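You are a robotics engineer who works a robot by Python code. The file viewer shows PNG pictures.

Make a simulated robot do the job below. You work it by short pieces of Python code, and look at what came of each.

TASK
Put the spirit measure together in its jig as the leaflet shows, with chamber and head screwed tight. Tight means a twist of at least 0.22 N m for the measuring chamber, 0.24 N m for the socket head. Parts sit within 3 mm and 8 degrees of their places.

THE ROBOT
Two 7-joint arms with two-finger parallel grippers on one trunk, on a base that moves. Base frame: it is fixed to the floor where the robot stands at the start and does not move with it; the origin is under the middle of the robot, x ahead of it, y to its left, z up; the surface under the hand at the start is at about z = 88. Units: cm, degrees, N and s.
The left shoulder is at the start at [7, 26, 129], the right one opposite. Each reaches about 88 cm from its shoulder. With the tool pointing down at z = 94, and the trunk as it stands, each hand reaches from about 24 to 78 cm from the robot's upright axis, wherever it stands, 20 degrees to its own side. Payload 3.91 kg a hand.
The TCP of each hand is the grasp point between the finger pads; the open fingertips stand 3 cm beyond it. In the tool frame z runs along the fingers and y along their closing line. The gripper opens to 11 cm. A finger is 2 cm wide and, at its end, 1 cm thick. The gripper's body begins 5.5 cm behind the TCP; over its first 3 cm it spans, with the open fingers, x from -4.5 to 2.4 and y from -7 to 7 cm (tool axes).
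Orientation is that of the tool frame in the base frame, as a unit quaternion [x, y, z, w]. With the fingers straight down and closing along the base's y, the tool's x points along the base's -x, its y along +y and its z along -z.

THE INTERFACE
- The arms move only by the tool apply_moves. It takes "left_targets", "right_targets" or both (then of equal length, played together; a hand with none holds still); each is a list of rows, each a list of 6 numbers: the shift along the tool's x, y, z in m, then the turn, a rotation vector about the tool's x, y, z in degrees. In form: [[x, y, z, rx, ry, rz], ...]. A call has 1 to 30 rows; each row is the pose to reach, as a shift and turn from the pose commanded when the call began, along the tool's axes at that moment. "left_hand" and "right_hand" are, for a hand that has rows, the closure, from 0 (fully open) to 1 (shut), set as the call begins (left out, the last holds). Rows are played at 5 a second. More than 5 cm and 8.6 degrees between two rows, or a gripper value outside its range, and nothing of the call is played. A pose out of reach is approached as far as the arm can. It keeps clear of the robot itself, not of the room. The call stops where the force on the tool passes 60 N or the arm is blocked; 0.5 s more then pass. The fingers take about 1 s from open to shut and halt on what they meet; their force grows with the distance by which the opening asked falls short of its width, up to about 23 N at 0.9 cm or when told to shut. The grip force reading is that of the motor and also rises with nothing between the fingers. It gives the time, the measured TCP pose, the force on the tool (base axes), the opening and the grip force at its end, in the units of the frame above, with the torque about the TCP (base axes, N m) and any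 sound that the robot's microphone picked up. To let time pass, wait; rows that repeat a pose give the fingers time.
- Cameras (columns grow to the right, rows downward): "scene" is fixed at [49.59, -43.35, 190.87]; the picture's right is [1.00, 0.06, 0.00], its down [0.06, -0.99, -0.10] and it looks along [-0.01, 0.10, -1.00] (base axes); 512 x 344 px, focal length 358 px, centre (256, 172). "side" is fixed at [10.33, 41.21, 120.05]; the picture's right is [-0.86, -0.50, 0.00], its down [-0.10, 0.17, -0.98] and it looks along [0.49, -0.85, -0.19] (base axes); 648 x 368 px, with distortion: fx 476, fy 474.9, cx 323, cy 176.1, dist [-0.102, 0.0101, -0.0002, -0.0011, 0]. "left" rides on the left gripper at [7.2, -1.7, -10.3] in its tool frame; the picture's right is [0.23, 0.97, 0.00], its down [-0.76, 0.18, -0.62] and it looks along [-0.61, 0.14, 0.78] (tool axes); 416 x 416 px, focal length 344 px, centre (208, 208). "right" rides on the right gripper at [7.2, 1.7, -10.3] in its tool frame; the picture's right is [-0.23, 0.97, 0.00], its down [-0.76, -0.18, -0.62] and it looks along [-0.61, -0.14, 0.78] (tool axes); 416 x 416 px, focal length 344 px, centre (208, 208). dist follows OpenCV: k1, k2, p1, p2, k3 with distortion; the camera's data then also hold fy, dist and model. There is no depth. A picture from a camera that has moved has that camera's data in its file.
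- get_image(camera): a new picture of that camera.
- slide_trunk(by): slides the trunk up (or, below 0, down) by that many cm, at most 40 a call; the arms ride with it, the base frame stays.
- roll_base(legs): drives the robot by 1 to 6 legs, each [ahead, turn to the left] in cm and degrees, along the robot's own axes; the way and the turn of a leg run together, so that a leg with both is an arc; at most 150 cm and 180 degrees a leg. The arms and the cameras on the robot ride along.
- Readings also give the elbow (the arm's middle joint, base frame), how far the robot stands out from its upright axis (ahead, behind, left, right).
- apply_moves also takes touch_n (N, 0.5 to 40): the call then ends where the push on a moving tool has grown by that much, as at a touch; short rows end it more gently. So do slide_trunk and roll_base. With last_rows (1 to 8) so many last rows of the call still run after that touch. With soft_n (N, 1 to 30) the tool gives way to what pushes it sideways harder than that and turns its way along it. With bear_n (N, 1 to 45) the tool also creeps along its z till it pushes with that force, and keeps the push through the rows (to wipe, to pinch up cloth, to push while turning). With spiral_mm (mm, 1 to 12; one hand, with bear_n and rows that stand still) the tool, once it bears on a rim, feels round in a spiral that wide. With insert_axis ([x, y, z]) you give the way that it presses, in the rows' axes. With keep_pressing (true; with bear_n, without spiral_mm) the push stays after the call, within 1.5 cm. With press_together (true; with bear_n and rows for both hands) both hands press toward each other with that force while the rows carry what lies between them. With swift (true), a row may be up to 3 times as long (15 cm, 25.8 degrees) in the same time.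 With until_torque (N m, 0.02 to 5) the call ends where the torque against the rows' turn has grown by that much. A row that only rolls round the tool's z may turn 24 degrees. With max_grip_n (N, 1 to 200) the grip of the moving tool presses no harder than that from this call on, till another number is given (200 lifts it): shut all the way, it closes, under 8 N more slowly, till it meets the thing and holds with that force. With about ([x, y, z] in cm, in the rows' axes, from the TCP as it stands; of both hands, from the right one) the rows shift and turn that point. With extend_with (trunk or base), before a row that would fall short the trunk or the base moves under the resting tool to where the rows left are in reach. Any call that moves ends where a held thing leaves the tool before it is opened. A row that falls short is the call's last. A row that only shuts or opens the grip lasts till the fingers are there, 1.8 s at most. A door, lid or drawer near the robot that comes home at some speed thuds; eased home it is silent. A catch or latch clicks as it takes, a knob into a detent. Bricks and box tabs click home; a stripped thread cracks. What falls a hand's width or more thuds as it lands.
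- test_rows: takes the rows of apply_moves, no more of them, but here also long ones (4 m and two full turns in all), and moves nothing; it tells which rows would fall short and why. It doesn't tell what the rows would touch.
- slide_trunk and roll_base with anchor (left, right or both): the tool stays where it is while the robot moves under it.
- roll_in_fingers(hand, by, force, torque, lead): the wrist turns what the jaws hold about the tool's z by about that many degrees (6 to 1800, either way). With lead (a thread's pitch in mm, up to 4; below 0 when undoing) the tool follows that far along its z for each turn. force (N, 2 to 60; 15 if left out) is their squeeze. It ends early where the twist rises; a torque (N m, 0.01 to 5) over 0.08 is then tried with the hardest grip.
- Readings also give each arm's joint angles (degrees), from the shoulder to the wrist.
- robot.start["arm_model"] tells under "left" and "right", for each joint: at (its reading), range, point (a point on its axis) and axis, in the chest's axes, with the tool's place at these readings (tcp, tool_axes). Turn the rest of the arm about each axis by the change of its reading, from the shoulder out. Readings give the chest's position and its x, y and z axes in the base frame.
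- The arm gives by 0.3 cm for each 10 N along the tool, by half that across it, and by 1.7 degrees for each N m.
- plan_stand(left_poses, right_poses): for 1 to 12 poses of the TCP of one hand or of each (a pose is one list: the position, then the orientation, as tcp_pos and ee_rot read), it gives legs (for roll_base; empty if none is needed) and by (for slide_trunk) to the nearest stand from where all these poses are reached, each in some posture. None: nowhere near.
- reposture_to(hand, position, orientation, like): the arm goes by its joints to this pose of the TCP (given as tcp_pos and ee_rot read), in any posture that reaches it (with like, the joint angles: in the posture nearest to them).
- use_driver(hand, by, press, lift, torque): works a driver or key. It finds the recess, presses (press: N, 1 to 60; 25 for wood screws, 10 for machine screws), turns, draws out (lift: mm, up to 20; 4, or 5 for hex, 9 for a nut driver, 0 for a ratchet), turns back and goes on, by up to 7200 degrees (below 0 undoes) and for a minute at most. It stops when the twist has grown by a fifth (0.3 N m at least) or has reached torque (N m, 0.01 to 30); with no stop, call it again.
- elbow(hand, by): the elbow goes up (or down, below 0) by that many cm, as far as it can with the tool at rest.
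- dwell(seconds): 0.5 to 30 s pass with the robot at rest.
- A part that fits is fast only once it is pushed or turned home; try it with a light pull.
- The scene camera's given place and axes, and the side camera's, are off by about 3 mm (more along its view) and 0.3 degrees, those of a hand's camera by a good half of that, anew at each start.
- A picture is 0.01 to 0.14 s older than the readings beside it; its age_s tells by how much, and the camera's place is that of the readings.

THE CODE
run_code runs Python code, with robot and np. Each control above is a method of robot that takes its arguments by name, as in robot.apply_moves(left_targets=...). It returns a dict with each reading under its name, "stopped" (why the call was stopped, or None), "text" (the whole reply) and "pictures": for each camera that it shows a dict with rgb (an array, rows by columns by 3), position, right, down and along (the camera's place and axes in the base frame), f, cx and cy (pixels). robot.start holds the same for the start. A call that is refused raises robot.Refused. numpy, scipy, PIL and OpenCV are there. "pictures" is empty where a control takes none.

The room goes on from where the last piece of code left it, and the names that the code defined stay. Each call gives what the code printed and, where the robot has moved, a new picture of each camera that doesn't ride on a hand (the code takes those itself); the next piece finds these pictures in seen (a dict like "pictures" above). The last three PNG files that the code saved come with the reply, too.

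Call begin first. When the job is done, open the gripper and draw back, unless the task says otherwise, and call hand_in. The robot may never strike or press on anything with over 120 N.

Request:
begin()

```text
The code runs in /workdir/runs/start0.
clock: 0.0
left_tcp_pos: [52.58, 4.35, 122.51]
left_ee_rot: [0.001, 1.0, 0.0, 0.0]
left_ft_force: [-0.7, -0.9, -0.6]
left_moment: [0.02, 0.0, 0.0]
left_grip_width: 10.98
left_grip_force: 0.0
left_joint angles: [140.1, -4.0, -136.8, 91.4, -37.5, 48.9, -172.5]
left_elbow: [32.91, 21.21, 156.45]
right_tcp_pos: [43.4, -39.24, 118.34]
right_ee_rot: [0.001, 1.0, 0.0, 0.0]
right_ft_force: [0.8, 0.7, 0.4]
right_moment: [-0.01, -0.02, 0.02]
right_grip_width: 11.0
right_grip_force: 0.1
right_joint angles: [-26.6, 139.4, 23.1, 119.9, -55.0, 29.8, 151.4]
right_elbow: [22.84, -49.61, 153.98]
trunk travel left (down, up): [-80.0, 14.0]
robot x, y, heading: [-0.4, -0.06, -0.2]
stands out: [57.3, 28.4, 32.4, 58.0]
chest position: [0.01, 0.04, 129.08]
chest axes: [[1.0, 0.0, -0.0002], [0.0, 1.0, 0.0002], [0.0002, -0.0002, 1.0]]
at 0 s; pictures: scene, side
```

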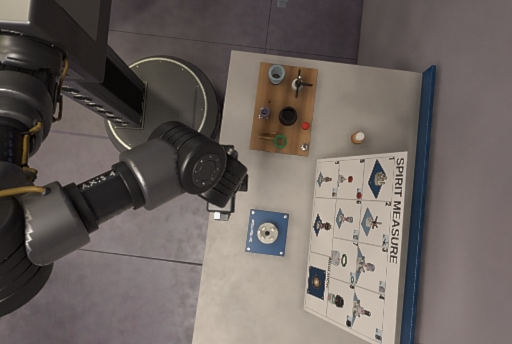

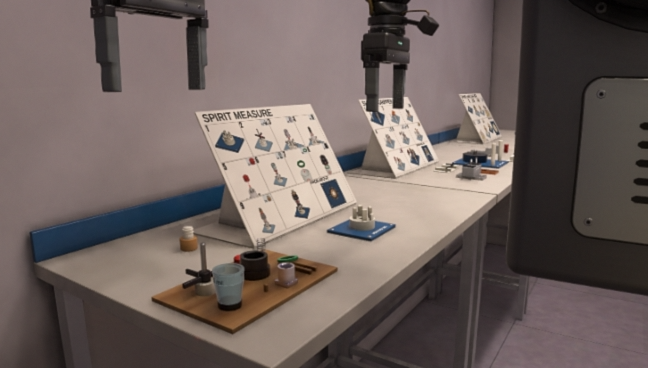

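```python
from PIL import Image
import json
print(robot.start.keys())
print(robot.start['arm_model'])
def save(p,name,scale=1):
    im=Image.fromarray(p['rgb'])
    if scale!=1: im=im.resize((int(im.width*scale),int(im.height*scale)),Image.LANCZOS)
    im.save(name)
r=robot.get_image(camera='left'); print(r['text']); save(r['pictures']['left'],'l.png',2)
r=robot.get_image(camera='right'); print(r['text']); save(r['pictures']['right'],'r.png',2)
print({k:v for k,v in r['pictures']['right'].items() if k!='rgb'})
save(robot.start['pictures']['scene'],'s.png',3)
print([m for m in dir(robot) if not m.startswith('_')])
```

```text
dict_keys(['stopped', 'text', 'clock', 'left_tcp_pos', 'left_ee_rot', 'left_ft_force', 'left_moment', 'left_grip_width', 'left_grip_force', 'left_joint angles', 'left_elbow', 'right_tcp_pos', 'right_ee_rot', 'right_ft_force', 'right_moment', 'right_grip_width', 'right_grip_force', 'right_joint angles', 'right_elbow', 'trunk travel left (down, up)', 'robot x, y, heading', 'stands out', 'chest position', 'chest axes', 'pictures', 'arm_model'])
{'left': {'at': [140.13, -3.99, -136.77, 91.4, -37.46, 48.86, -172.46], 'range': [[-66.0, 170.0], [-23.0, 147.0], [-147.0, 147.0], [2.0, 144.0], [-84.0, 84.0], [-115.0, 115.0], [-172.0, 172.0]], 'point': [[6.98, 18.8, 0.01], [6.98, 26.04, 0.0], [14.24, 25.25, 8.7], [32.81, 21.29, 27.42], [46.74, 5.21, 17.64], [52.53, 4.44, 12.54], [52.53, 4.44, 7.04]], 'axis': [[0.0, -1.0, 0.0002], [-0.7676, 0.0001, 0.6409], [-0.6394, 0.0695, -0.7658], [0.5582, 0.7268, -0.4001], [-0.6521, 0.0862, -0.7532], [0.1311, 0.9914, -0.0001], [-0.0001, 0.0001, 1.0]], 'slides': [False, False, False, False, False, False, False], 'tcp': [52.53, 4.44, -6.46], 'tool_axes': [[-1.0, -0.0002, -0.0001], [-0.0002, 1.0, -0.0001], [0.0001, -0.0001, -1.0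]]}, 'right': {'at': [-26.58, 139.38, 23.09, 119.9, -55.01, 29.82, 151.38], 'range': [[-66.0, 170.0], [-23.0, 147.0], [-147.0, 147.0], [2.0, 144.0], [-84.0, 84.0], [-115.0, 115.0], [-172.0, 172.0]], 'point': [[6.98, -18.76, 0.01], [6.98, -25.99, 0.01], [10.83, -33.38, 7.72], [22.73, -49.7, 25.14], [40.02, -37.47, 15.14], [43.4, -39.32, 8.42], [43.4, -39.31, 2.92]], 'axis': [[0.0, -1.0, 0.0002], [-0.8944, 0.0001, 0.4473], [0.3396, -0.6509, 0.679], [-0.0829, 0.6984, 0.7109], [0.7614, -0.4159, 0.4974], [0.4792, 0.8777, 0.0002], [0.0002, 0.0001, -1.0]], 'slides': [False, False, False, False, False, False, False], 'tcp': [43.41, -39.31, -10.58], 'tool_axes': [[-1.0, 0.0003, -0.0002], [0.0003, 1.0, 0.0001], [0.0002, 0.0001, -1.0]]}}
taken
taken
{'position': array([ 36.18, -37.84, 128.84]), 'right': array([0.2276, 0.9738, 0.0014]), 'down': array([ 0.7616, -0.1789,  0.6229]), 'along': array([ 0.6068, -0.1407, -0.7823]), 'f': 344.0, 'cx': 208.0, 'cy': 208.0, 'age_s': 0.045}
['Refused', 'start']
at 0 s; pictures: l.png, r.png, s.png
```

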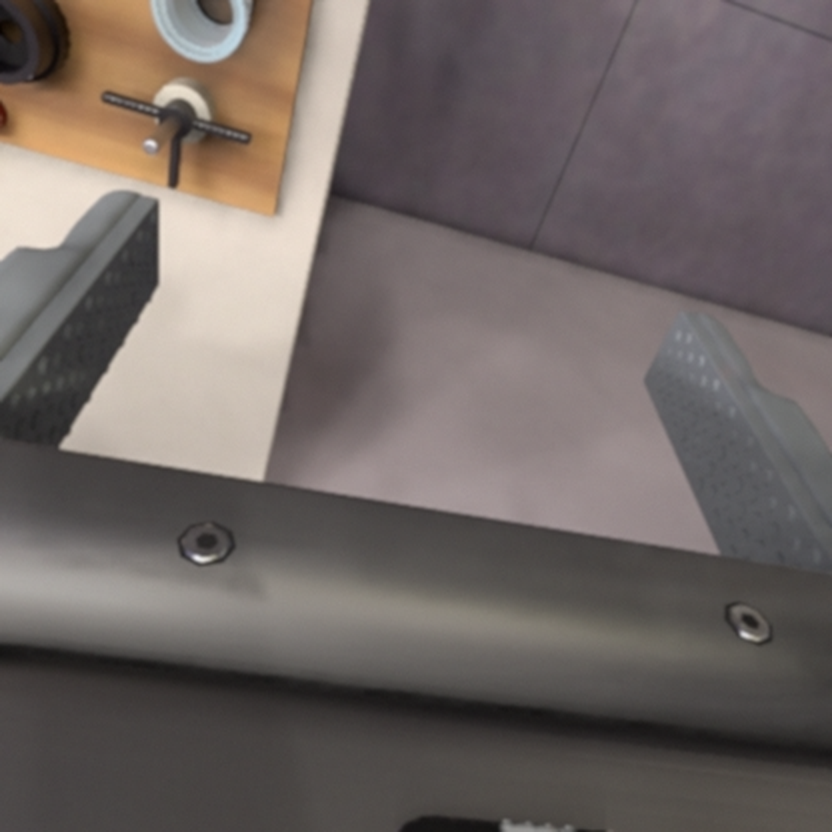

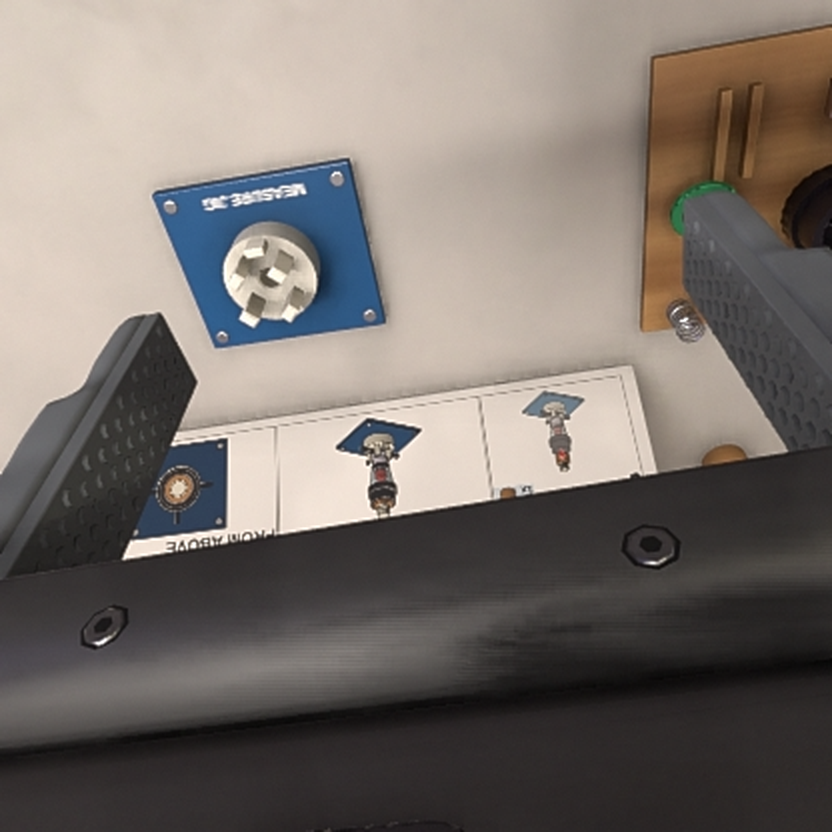

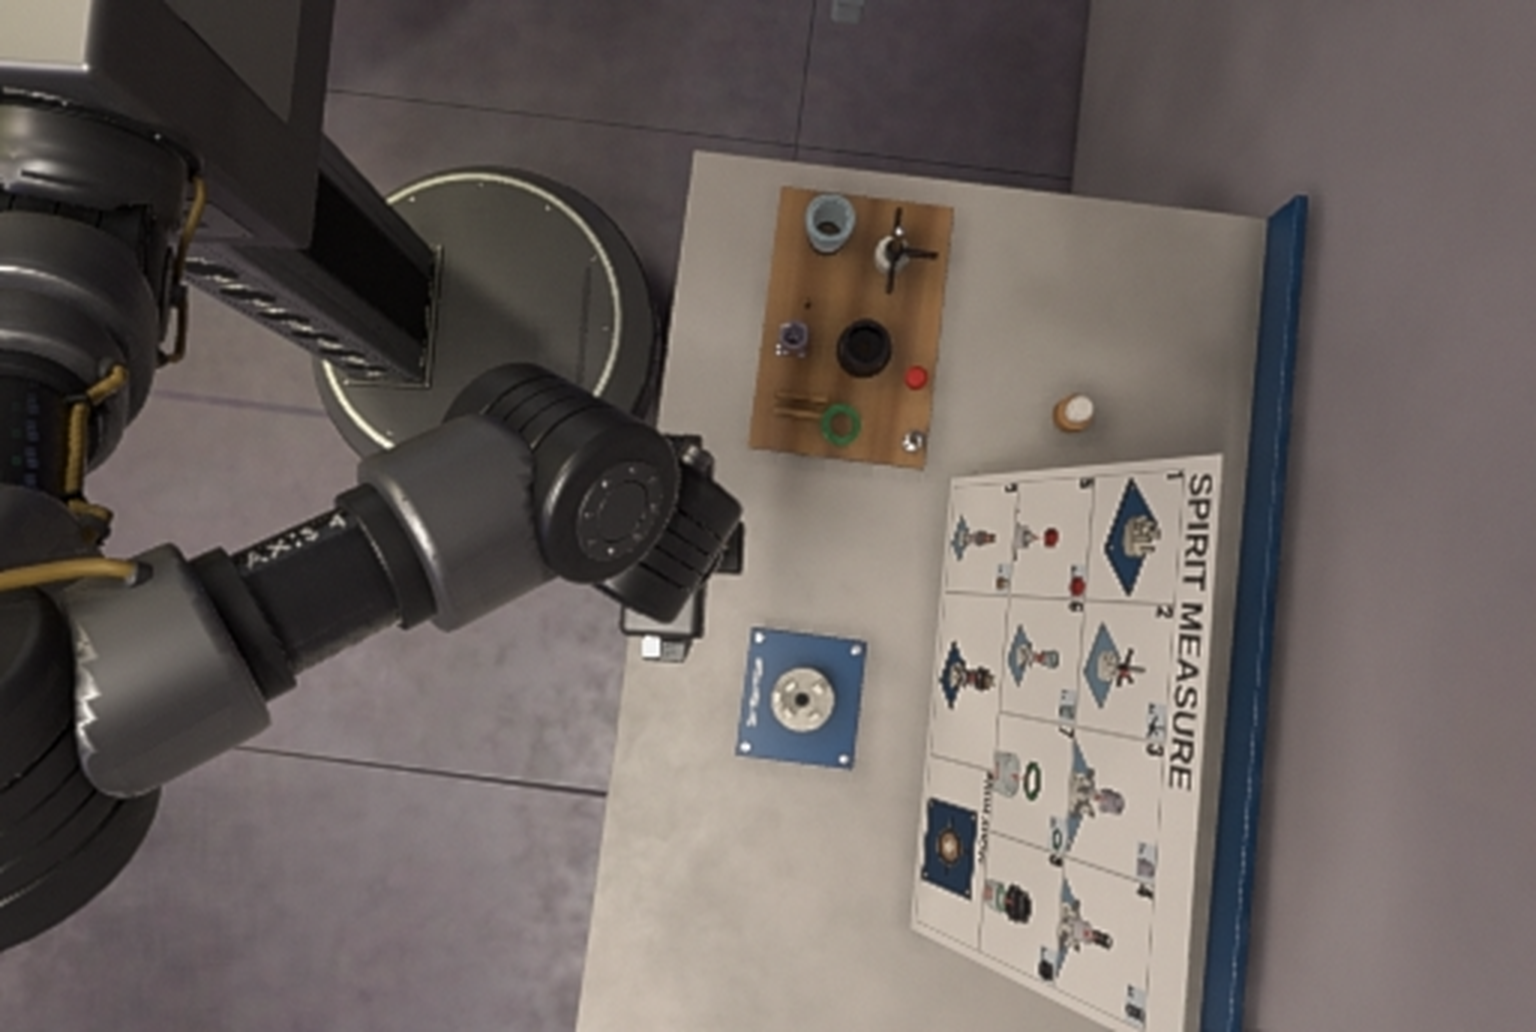

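```python
from scipy.spatial.transform import Rotation as Rot, Slerp
import cv2
np.set_printoptions(precision=3,suppress=True)
S={'last':robot.start}
def upd(r):
    if 'left_tcp_pos' in r or 'right_tcp_pos' in r:
        d=dict(S['last']); d.update(r); S['last']=d
    return r
def pose(h):
    r=S['last']; return np.array(r[h+'_tcp_pos'],float), Rot.from_quat(r[h+'_ee_rot'])
DOWN=Rot.from_quat([0,1,0,0])
def ori(yaw=0,pitch=0,roll=0):
    # yaw about base z; pitch>0 tips fingers forward (away from the camera side)
    return Rot.from_euler('z',yaw,degrees=True)*Rot.from_euler('y',-pitch,degrees=True)*Rot.from_euler('x',roll,degrees=True)*DOWN
def rows_to(h,p,R=None,step=3.0,astep=7.0,n=None,frm=None):
    p0,R0=pose(h) if frm is None else frm
    if R is None: R=R0
    d=R0.inv().apply(np.array(p,float)-p0); rv=(R0.inv()*R).as_rotvec(degrees=True)
    if n is None: n=int(max(1,np.ceil(np.linalg.norm(d)/step),np.ceil(np.linalg.norm(rv)/astep)))
    return [[*map(float,d*i/n/100),*map(float,rv*i/n)] for i in range(1,n+1)]
def brief(r,h):
    L=S['last']
    p,R=pose(h)
    e=(R*DOWN.inv()).as_euler('ZYX',degrees=True)
    print(h,'t=%.1f'%L['clock'],'p',p,'ypr',np.round([e[0],-e[1],e[2]],2),'F',L[h+'_ft_force'],'M',L[h+'_moment'],'w',L[h+'_grip_width'],'gf',L[h+'_grip_force'],'stop:',r.get('stopped'))
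    known=('clock','left_','right_','trunk travel','robot x','stands out','chest')
    ex=[l for l in r['text'].split('\n') if not l.startswith(known) and l.strip()]
    if ex: print('   ',' | '.join(ex))
def go(h,p,R=None,grip=None,step=3.0,astep=7.0,n=None,hold=0,quiet=False,**kw):
    while True:
        rows=rows_to(h,p,R,step,astep,n)
        more=len(rows)+hold>30
        if more: rows=rows[:25]
        else: rows=rows+[rows[-1]]*hold
        a={h+'_targets':rows}
        if grip is not None: a[h+'_hand']=grip
        r=upd(robot.apply_moves(**a,**kw))
        if not more or r['stopped']: break
    if not quiet: brief(r,h)
    return r
def test(h,p,R=None):
    rows=rows_to(h,p,R,step=10,astep=20)
    r=robot.test_rows(**{h+'_targets':rows}); print(r['text']); return r
CAM={'right':(np.array([7.2,1.7,-10.3]),np.array([[-0.2276,0.9738,0],[-0.7616,-0.1789,-0.6229],[-0.6068,-0.1407,0.7823]])),
     'left':(np.array([7.2,-1.7,-10.3]),np.array([[0.2276,0.9738,0],[-0.7616,0.1789,-0.6229],[-0.6068,0.1407,0.7823]]))}
P={}
def snap(cam,name=None,scale=2,rot=False):
    p=robot.get_image(camera=cam)['pictures'][cam]
    if cam in('left','right'): p['tcp']=pose(cam)
    if name:
        P[name]=p
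        im=Image.fromarray(p['rgb'])
        if rot: im=im.rotate(180)
        im.resize((int(im.width*scale),int(im.height*scale)),Image.LANCZOS).save(name+'.png')
    return p
def ray(p,u,v):
    x=(u-p['cx'])/p['f']; y=(v-p['cy'])/p.get('fy',p['f'])
    if 'dist' in p:
        x,y=cv2.undistortPoints(np.array([[[x,y]]],float),np.eye(3),np.array(p['dist'],float))[0,0]
    d=np.array(p['along'])+x*np.array(p['right'])+y*np.array(p['down'])
    return np.array(p['position'],float),d/np.linalg.norm(d)
def onz(p,u,v,z):
    o,d=ray(p,u,v); return o+d*(z-o[2])/d[2]
def proj(p,X):
    X=np.atleast_2d(X)-np.array(p['position'])
    M=np.linalg.inv(np.array([p['right'],p['down'],p['along']]).T)
    c=X@M.T; x=c[:,0]/c[:,2]; y=c[:,1]/c[:,2]
    if 'dist' in p:
        k1,k2,p1,p2,k3=p['dist']; r2=x*x+y*y; k=1+k1*r2+k2*r2**2+k3*r2**3
        x,y=x*k+2*p1*x*y+p2*(r2+2*x*x), y*k+p1*(r2+2*y*y)+2*p2*x*y
    return np.c_[p['cx']+p['f']*x,p['cy']+p.get('fy',p['f'])*y]
def tri(*obs):
    A=np.zeros((3,3)); b=np.zeros(3)
    for p,u,v in obs:
        o,d=ray(p,u,v); M=np.eye(3)-np.outer(d,d); A+=M; b+=M@o
    X=np.linalg.solve(A,b)
    return X,[np.round(proj(p,X)[0]-[u,v],1) for p,u,v in obs]
sc=robot.start['pictures']['scene']; sd=robot.start['pictures']['side']
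print({k:v for k,v in sd.items() if k!='rgb'})
print(tri((sc,316.5,159),(sd,256,246)))
print(tri((sc,407,152),(sd,195,112)))
print(tri((sc,304,309),(sd,357,203)))
print('jig',onz(sc,267.5,233,91))
for nm,u,v in [('tray',260.5,62),('tray',318,69),('tray',308,156),('tray',250,149)]: print(nm,onz(sc,u,v,89))
test('right',[55,-45,116],ori(0,35))
```

```text
{'position': array([ 10.33,  41.21, 120.05]), 'right': array([-0.865, -0.502,  0.   ]), 'down': array([-0.097,  0.167, -0.981]), 'along': array([ 0.492, -0.849, -0.193]), 'f': 476.0, 'cx': 323.0, 'cy': 176.1, 'fy': 474.9, 'dist': array([-0.102,  0.01 , -0.   , -0.001,  0.   ]), 'model': 'radial', 'age_s': 0.053}
(array([ 66.104, -28.751,  88.631]), [array([-0.1,  0. ]), array([-0.1, -0. ])])
(array([ 81.478, -29.615, 114.276]), [array([ 0.4, -0.3]), array([0.4, 0.2])])
(array([ 64.676, -70.813,  88.201]), [array([ 0.2, -0.1]), array([0.2, 0. ])])
jig [ 53.199 -50.44   91.   ]
tray [48.305 -1.066 89.   ]
tray [65.286 -2.15  89.   ]
tray [ 63.586 -28.078  89.   ]
tray [ 46.857 -27.077  89.   ]
every row is in reach
at 0 s; pictures: scene, side
```

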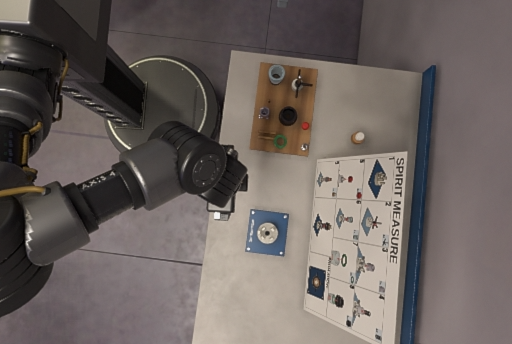

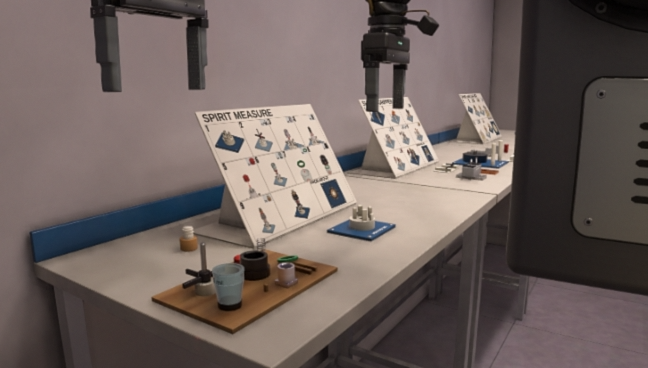

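```python
go('right',[53,-48,116],ori(5,35))
p=snap('right','leaf0',3,rot=True)
```

```text
right t=1.7 p [ 53.03 -47.94 115.95] ypr [ 5.23 34.94 -0.2 ] F [-0.6, 0.2, -0.8] M [-0.01, -0.04, 0.01] w 11.0 gf 0.2 stop: None
    right joints allow a turn about the tool's z of: [40.0, -310.0]
at 2 s; pictures: scene, side, leaf0.png
```

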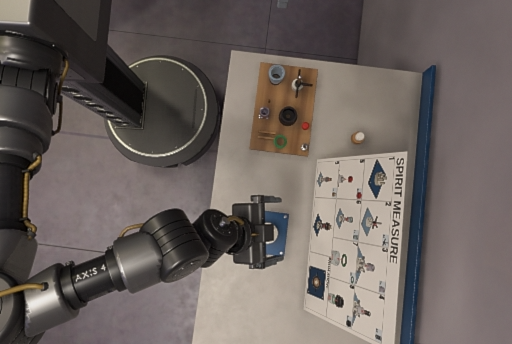

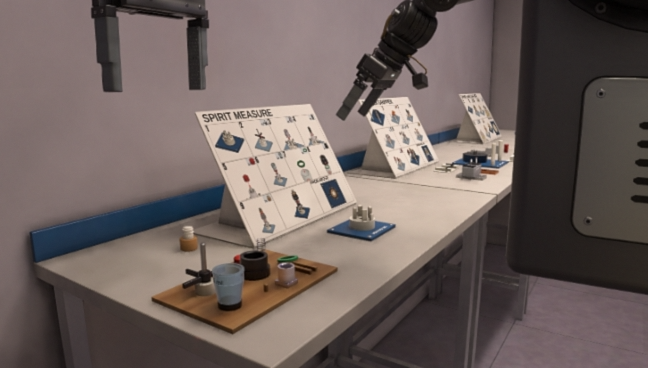

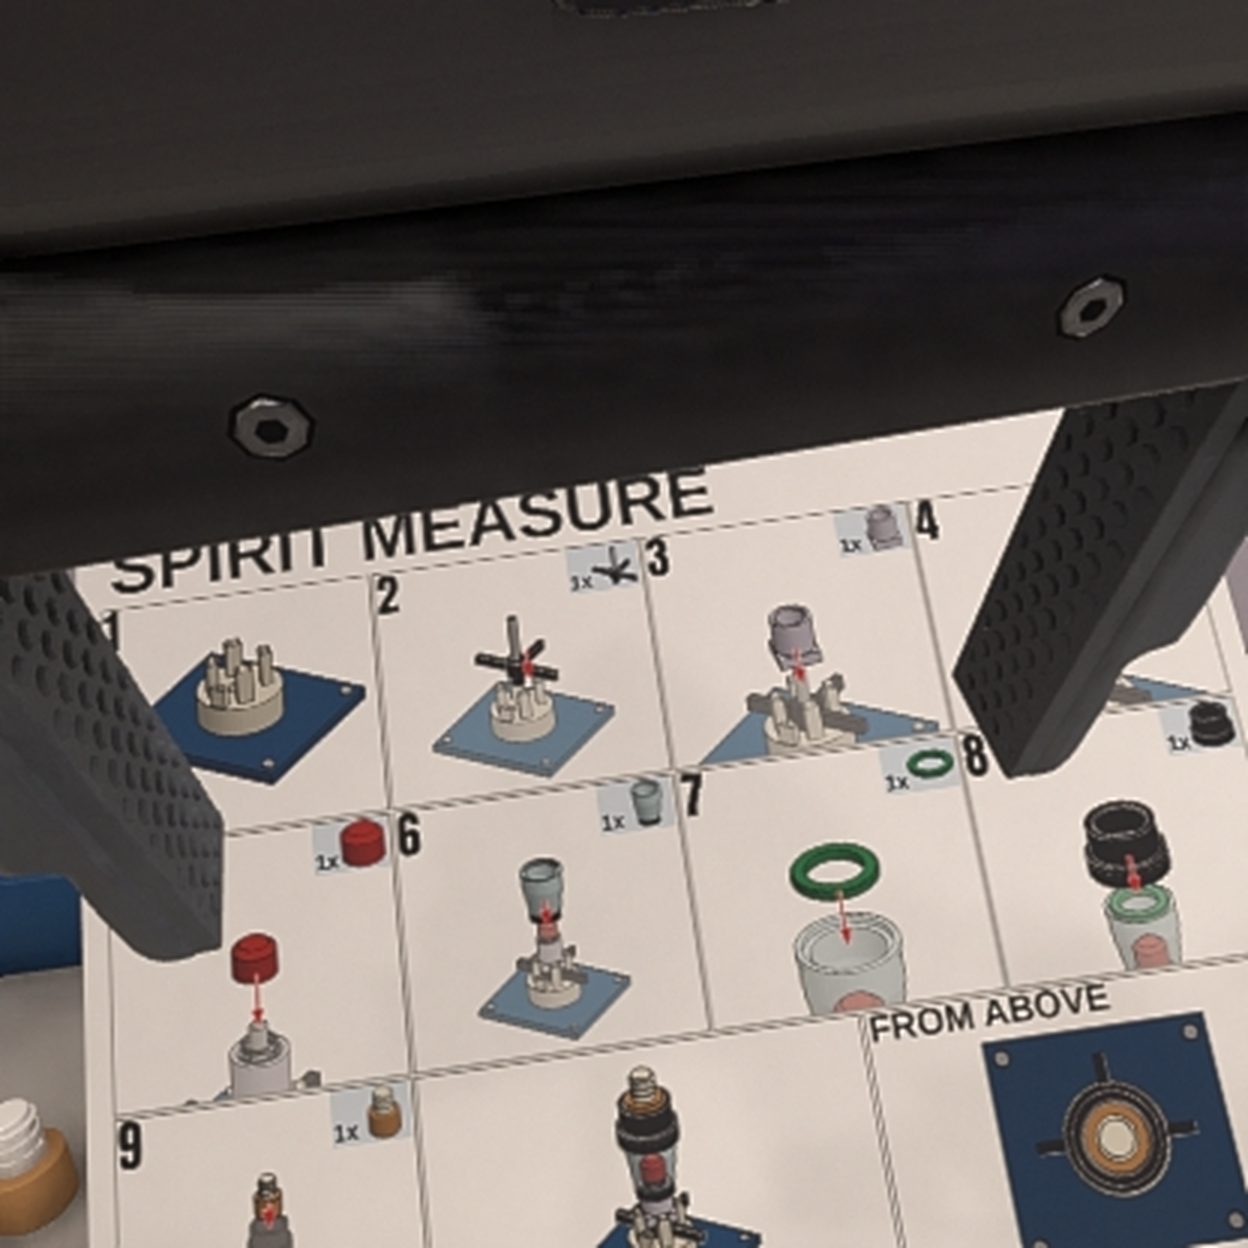

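```python
def lookpose(h,X,dist,R,uv=(208,120)):
    c,M=CAM[h]
    d=M[2]+(uv[0]-208)/344*M[0]+(uv[1]-208)/344*M[1]; d/=np.linalg.norm(d)
    return np.array(X,float)-R.apply(c+d*dist)
BL=np.array([66.1,-28.75,88.5]); LU=np.array([-1.43,-42.06,0]); LU/=np.linalg.norm(LU)
LV=np.array([15.4,-0.55,25.75]); LV/=np.linalg.norm(LV); LN=np.cross(LU,LV); print(LN)
def LP(a,b): return BL+a*LU+b*LV
def rect(p,a0,a1,b0,b1,ppc=70):
    A,B=np.meshgrid(np.arange(a0,a1,1/ppc),np.arange(b1,b0,-1/ppc))
    X=BL+A.reshape(-1,1)*LU+B.reshape(-1,1)*LV
    uv=proj(p,X).astype(np.float32)
    return cv2.remap(p['rgb'],uv[:,0].reshape(A.shape),uv[:,1].reshape(A.shape),cv2.INTER_CUBIC)
def clear(h,p,R):
    pts=[p+R.apply([x,y,3]) for x in(-1,1) for y in(-6.5,6.5)]
    return min((q-BL)@LN for q in pts), min(q[2] for q in pts)
Rl=ori(3,38)
for a,b in [(6,21.5),(16,21.5),(26,21.5),(36,21.5)]:
    t=lookpose('right',LP(a,b),19,Rl); print(t,clear('right',t,Rl))
for a,b in [(6,13),(6,4.5)]:
    t=lookpose('right',LP(a,b),19,Rl); print(t,clear('right',t,Rl))
Image.fromarray(rect(P['leaf0'],-1,43,-1,31,25)).save('a.png')
```

```text
[-0.858  0.029  0.514]
[ 72.301 -35.336 112.255] (np.float64(3.0568344573749417), np.float64(109.27534116484404))
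[ 71.962 -45.33  112.255] (np.float64(3.0568344573749524), np.float64(109.27534116484404))
[ 71.622 -55.324 112.255] (np.float64(3.0568344573749506), np.float64(109.27534116484404))
[ 71.282 -65.318 112.255] (np.float64(3.056834457374949), np.float64(109.27534116484404))
[ 67.939 -35.18  104.961] (np.float64(3.0568344573749333), np.float64(101.98163485237319))
[ 63.577 -35.024  97.668] (np.float64(3.056834457374944), np.float64(94.68792853990233))
at 2 s; pictures: a.png
```

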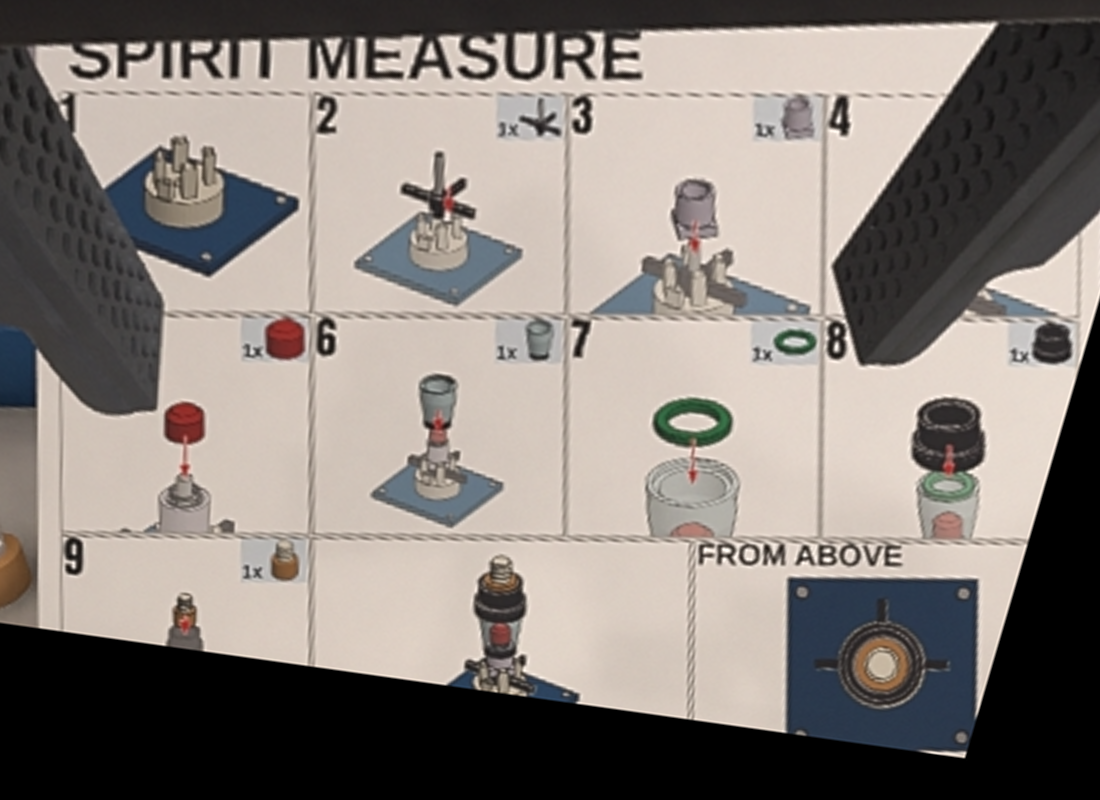

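```python
ims=[]
for i,(a,b) in enumerate([(6.5,22.5),(16.7,22.5),(26.9,22.5),(37,22.5)]):
    t=lookpose('right',LP(a,b),20,Rl)
    go('right',t,Rl,hold=1)
    p=snap('right'); P['pan%d'%(i+1)]=p
    ims.append(rect(p,a-5.3,a+5.3,b-4.7,b+5,70))
h=min(i.shape[0] for i in ims); w=min(i.shape[1] for i in ims); ims=[i[:h,:w] for i in ims]
Image.fromarray(np.vstack([np.hstack(ims[:2]),np.hstack(ims[2:])])).save('a.png')
```

```text
right t=4.2 p [ 71.91 -35.99 113.78] ypr [ 2.73 37.97  0.51] F [0.1, -0.1, 1.3] M [-0.02, -0.02, 0.02] w 11.0 gf 0.1 stop: None
    right joints allow a turn about the tool's z of: [40.0, -310.0]
right t=5.6 p [ 71.52 -45.95 113.57] ypr [ 3.06 38.06 -0.09] F [0.3, 0.5, -0.6] M [-0.01, -0.01, 0.01] w 11.0 gf 0.0 stop: None
    right joints allow a turn about the tool's z of: [50.0, -310.0]
right t=7.0 p [ 71.34 -56.25 113.81] ypr [ 3.06 38.06 -0.09] F [0.4, -0.7, -0.2] M [-0.02, 0.0, 0.01] w 11.0 gf 0.0 stop: None
    right joints allow a turn about the tool's z of: [60.0, -320.0]
right t=8.4 p [ 70.85 -66.13 113.45] ypr [ 3.06 38.06 -0.09] F [-0.5, 0.1, 0.5] M [0.01, -0.02, 0.01] w 11.0 gf 0.0 stop: None
    right joints allow a turn about the tool's z of: [50.0, -320.0]
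at 8 s; pictures: scene, side, a.png
```

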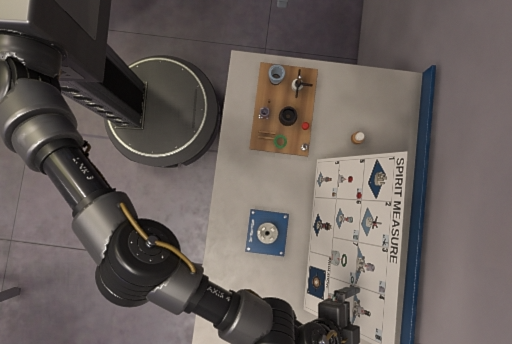

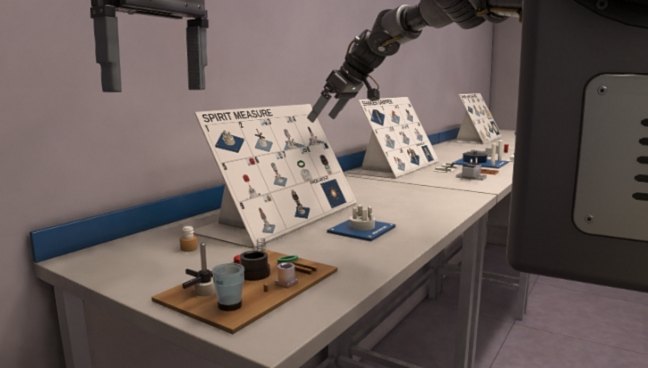

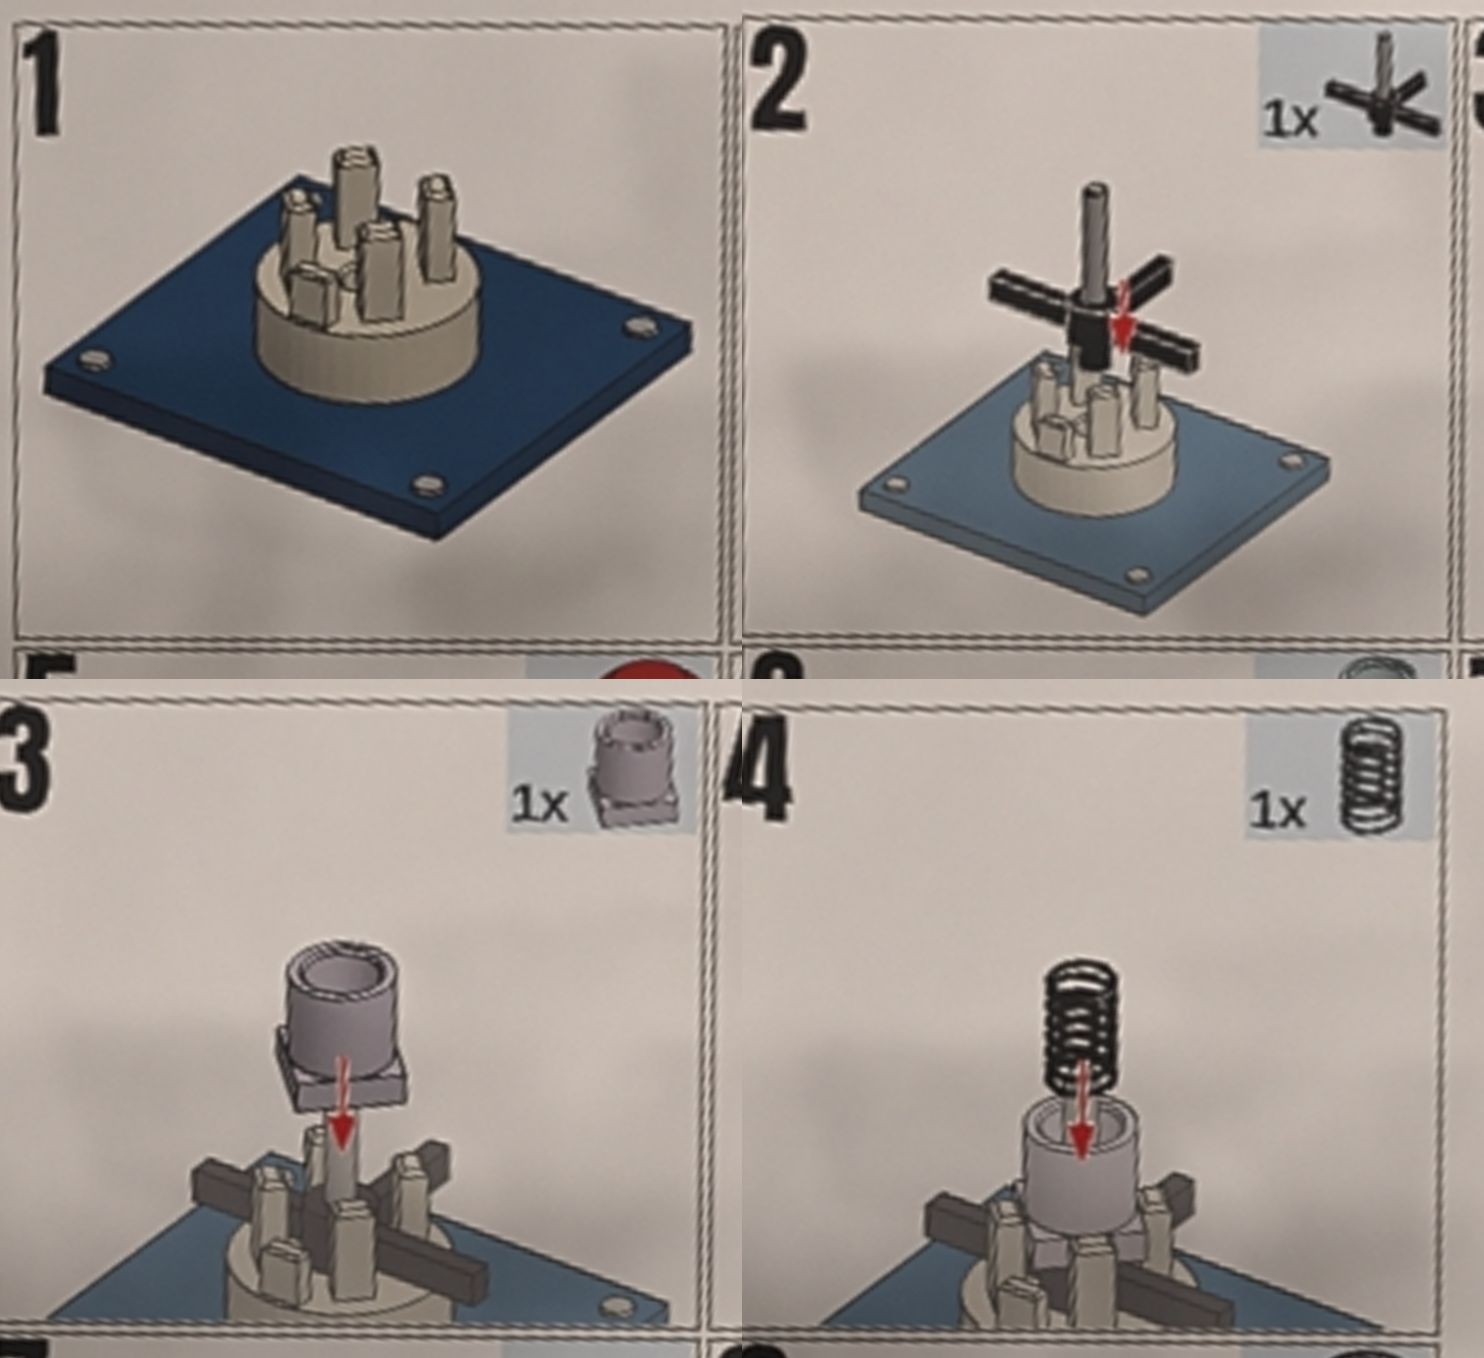

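```python
ims=[]
for i,(a,b) in [(8,(36.5,13.7)),(7,(26.4,13.7)),(6,(16.3,13.7)),(5,(6.2,13.7))]:
    t=lookpose('right',LP(a,b),20,Rl)
    go('right',t,Rl,hold=1,quiet=True)
    p=snap('right'); P['pan%d'%(i)]=p
    ims.insert(0,rect(p,a-5.3,a+5.3,b-4.7,b+5,70))
h=min(i.shape[0] for i in ims); w=min(i.shape[1] for i in ims); ims=[i[:h,:w] for i in ims]
Image.fromarray(np.vstack([np.hstack(ims[:2]),np.hstack(ims[2:])])).save('a.png')
Rb=ori(3,24)
ims=[]
for i,(a,b) in [(9,(6.2,5)),(10,(18.7,5)),(11,(34,5))]:
    t=lookpose('right',LP(a,b),21,Rb); print(t,clear('right',t,Rb))
```

```text
[ 63.767 -35.052 100.402] (np.float64(4.424766187715008), np.float64(97.2544153700013))
[ 63.343 -47.545 100.402] (np.float64(4.4247661877150035), np.float64(97.2544153700013))
[ 62.823 -62.836 100.402] (np.float64(4.424766187715009), np.float64(97.2544153700013))
at 14 s; pictures: scene, side, a.png
```

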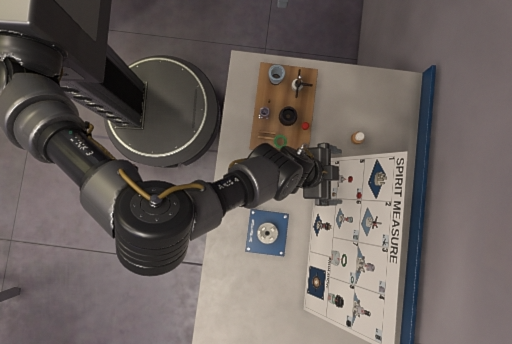

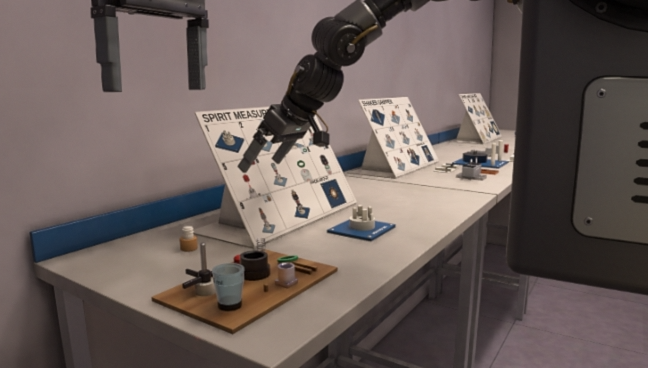

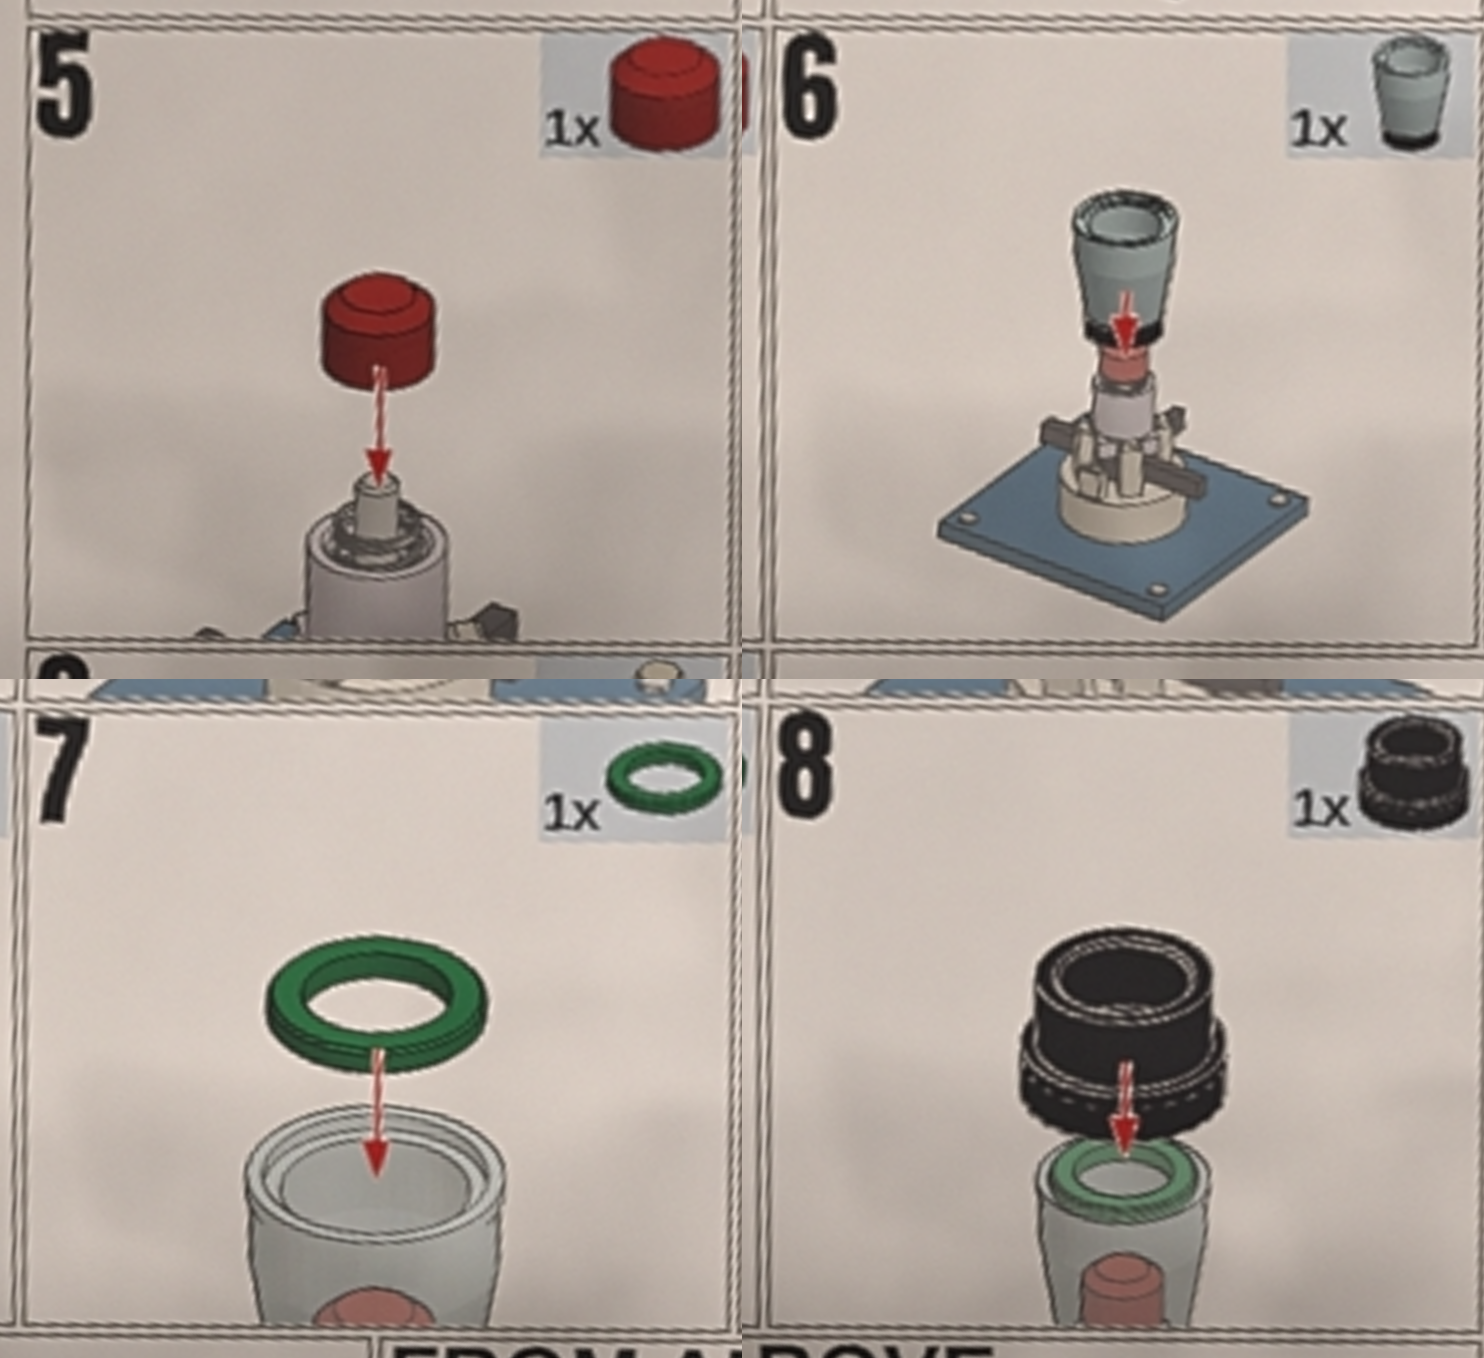

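```python
ims=[]
for i,(a,b) in [(9,(7.2,5)),(10,(18.7,5)),(11,(34,5))]:
    t=lookpose('right',LP(a,b),21,Rb)
    go('right',t,Rb,hold=1,quiet=True)
    p=snap('right'); P['pan%d'%(i)]=p
    ims.append(rect(p,a-7,a+7,b-4.7,b+5,70))
h=min(i.shape[0] for i in ims); w=min(i.shape[1] for i in ims); ims=[i[:h,:w] for i in ims]
Image.fromarray(np.hstack([ims[0][:,:750],ims[1][:,100:880]])).save('a.png')
Image.fromarray(ims[2]).save('b.png')
go('right',[56,-56,110],ori(0,10))
```

```text
right t=21.2 p [ 55.95 -55.9  109.95] ypr [ 0.13 10.21 -0.13] F [0.5, -0.3, 0.7] M [-0.01, 0.02, -0.04] w 11.0 gf 0.1 stop: None
    right joints allow a turn about the tool's z of: [50.0, -310.0]
at 21 s; pictures: scene, side, a.png, b.png
```

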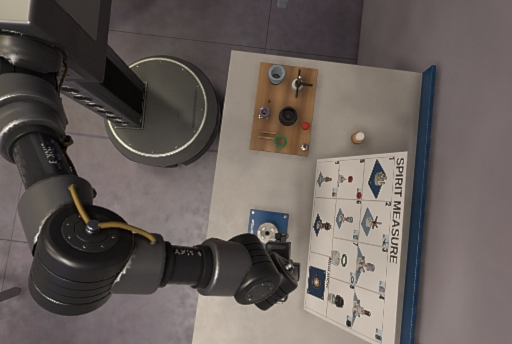

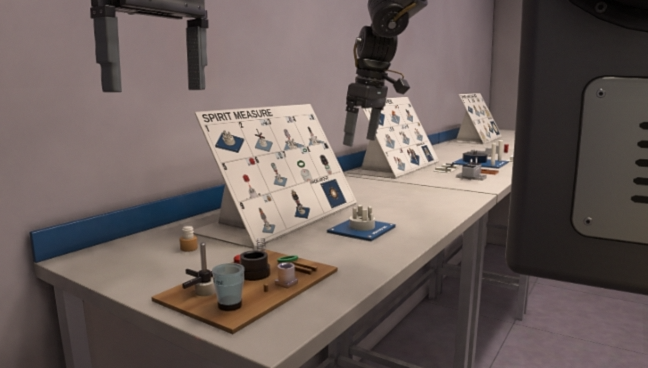

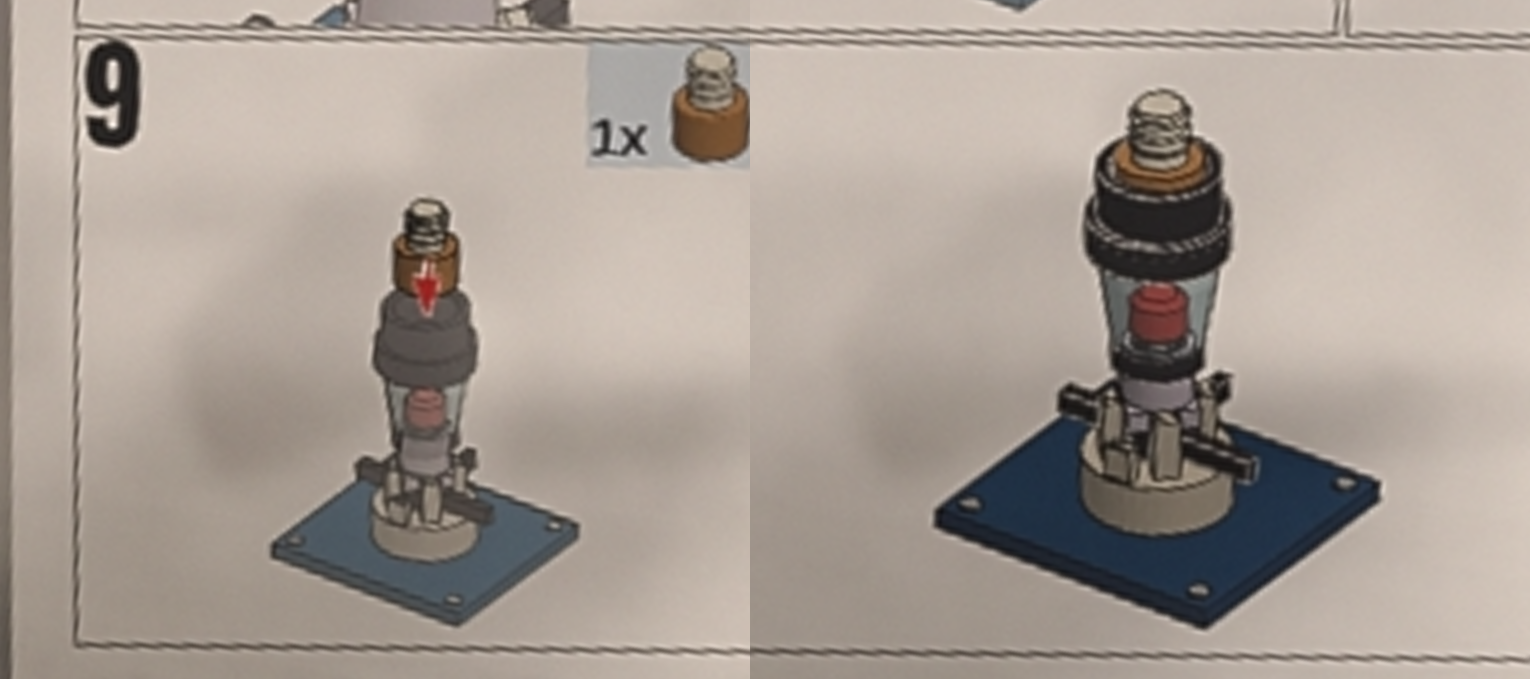

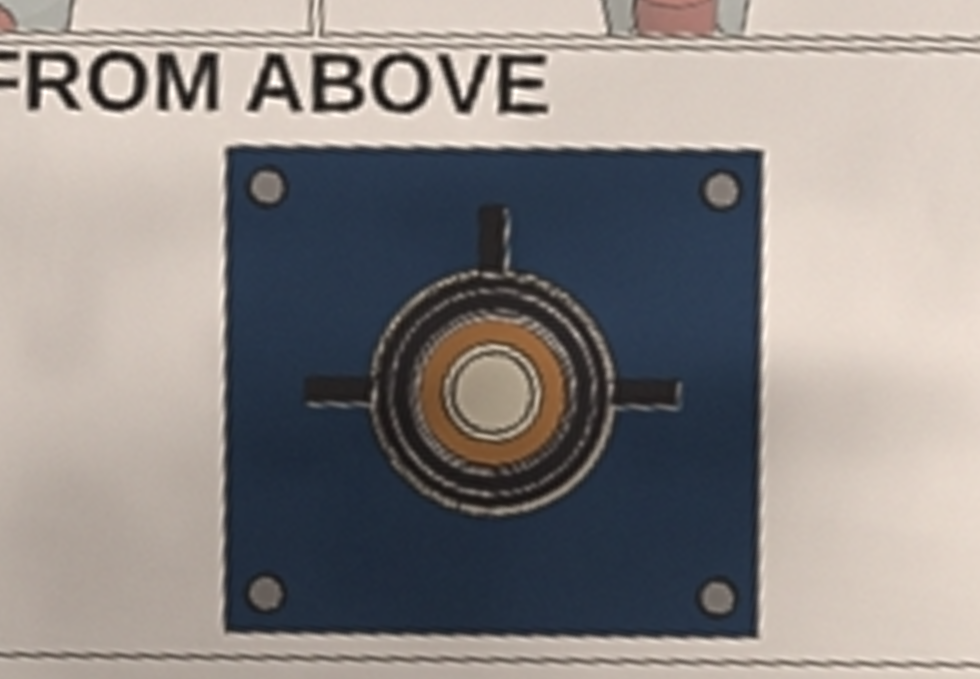

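```python
J0=np.array([53.2,-50.4,91.])
for nm,yaw,pit,dist in [('j0',0,0,22),('j1',90,0,22),('j2',180,0,22)]:
    R=ori(yaw,pit); t=lookpose('right',J0,dist,R,uv=(208,130))
    go('right',t,R,hold=2,astep=8)
    snap('right',nm,2.5)
```

```text
right t=23.3 p [ 51.14 -49.85 100.54] ypr [ 0.   -0.23  0.11] F [0.0, -0.1, 0.6] M [-0.04, -0.01, 0.0] w 11.0 gf 0.0 stop: None
    right joints allow a turn about the tool's z of: [40.0, -310.0]
right t=26.3 p [ 52.86 -52.7  100.41] ypr [90.08  0.16  0.16] F [0.8, -0.7, -0.3] M [0.01, 0.0, 0.0] w 11.0 gf 0.0 stop: None
    right joints allow a turn about the tool's z of: [140.0, -220.0]
right t=29.3 p [ 55.45 -50.95 100.53] ypr [179.89  -0.11   0.23] F [-1.2, -0.3, -0.3] M [0.0, 0.03, -0.01] w 11.0 gf 0.0 stop: None
    right joints allow a turn about the tool's z of: [230.0, -130.0]
at 29 s; pictures: scene, side, j0.png, j1.png, j2.png
```

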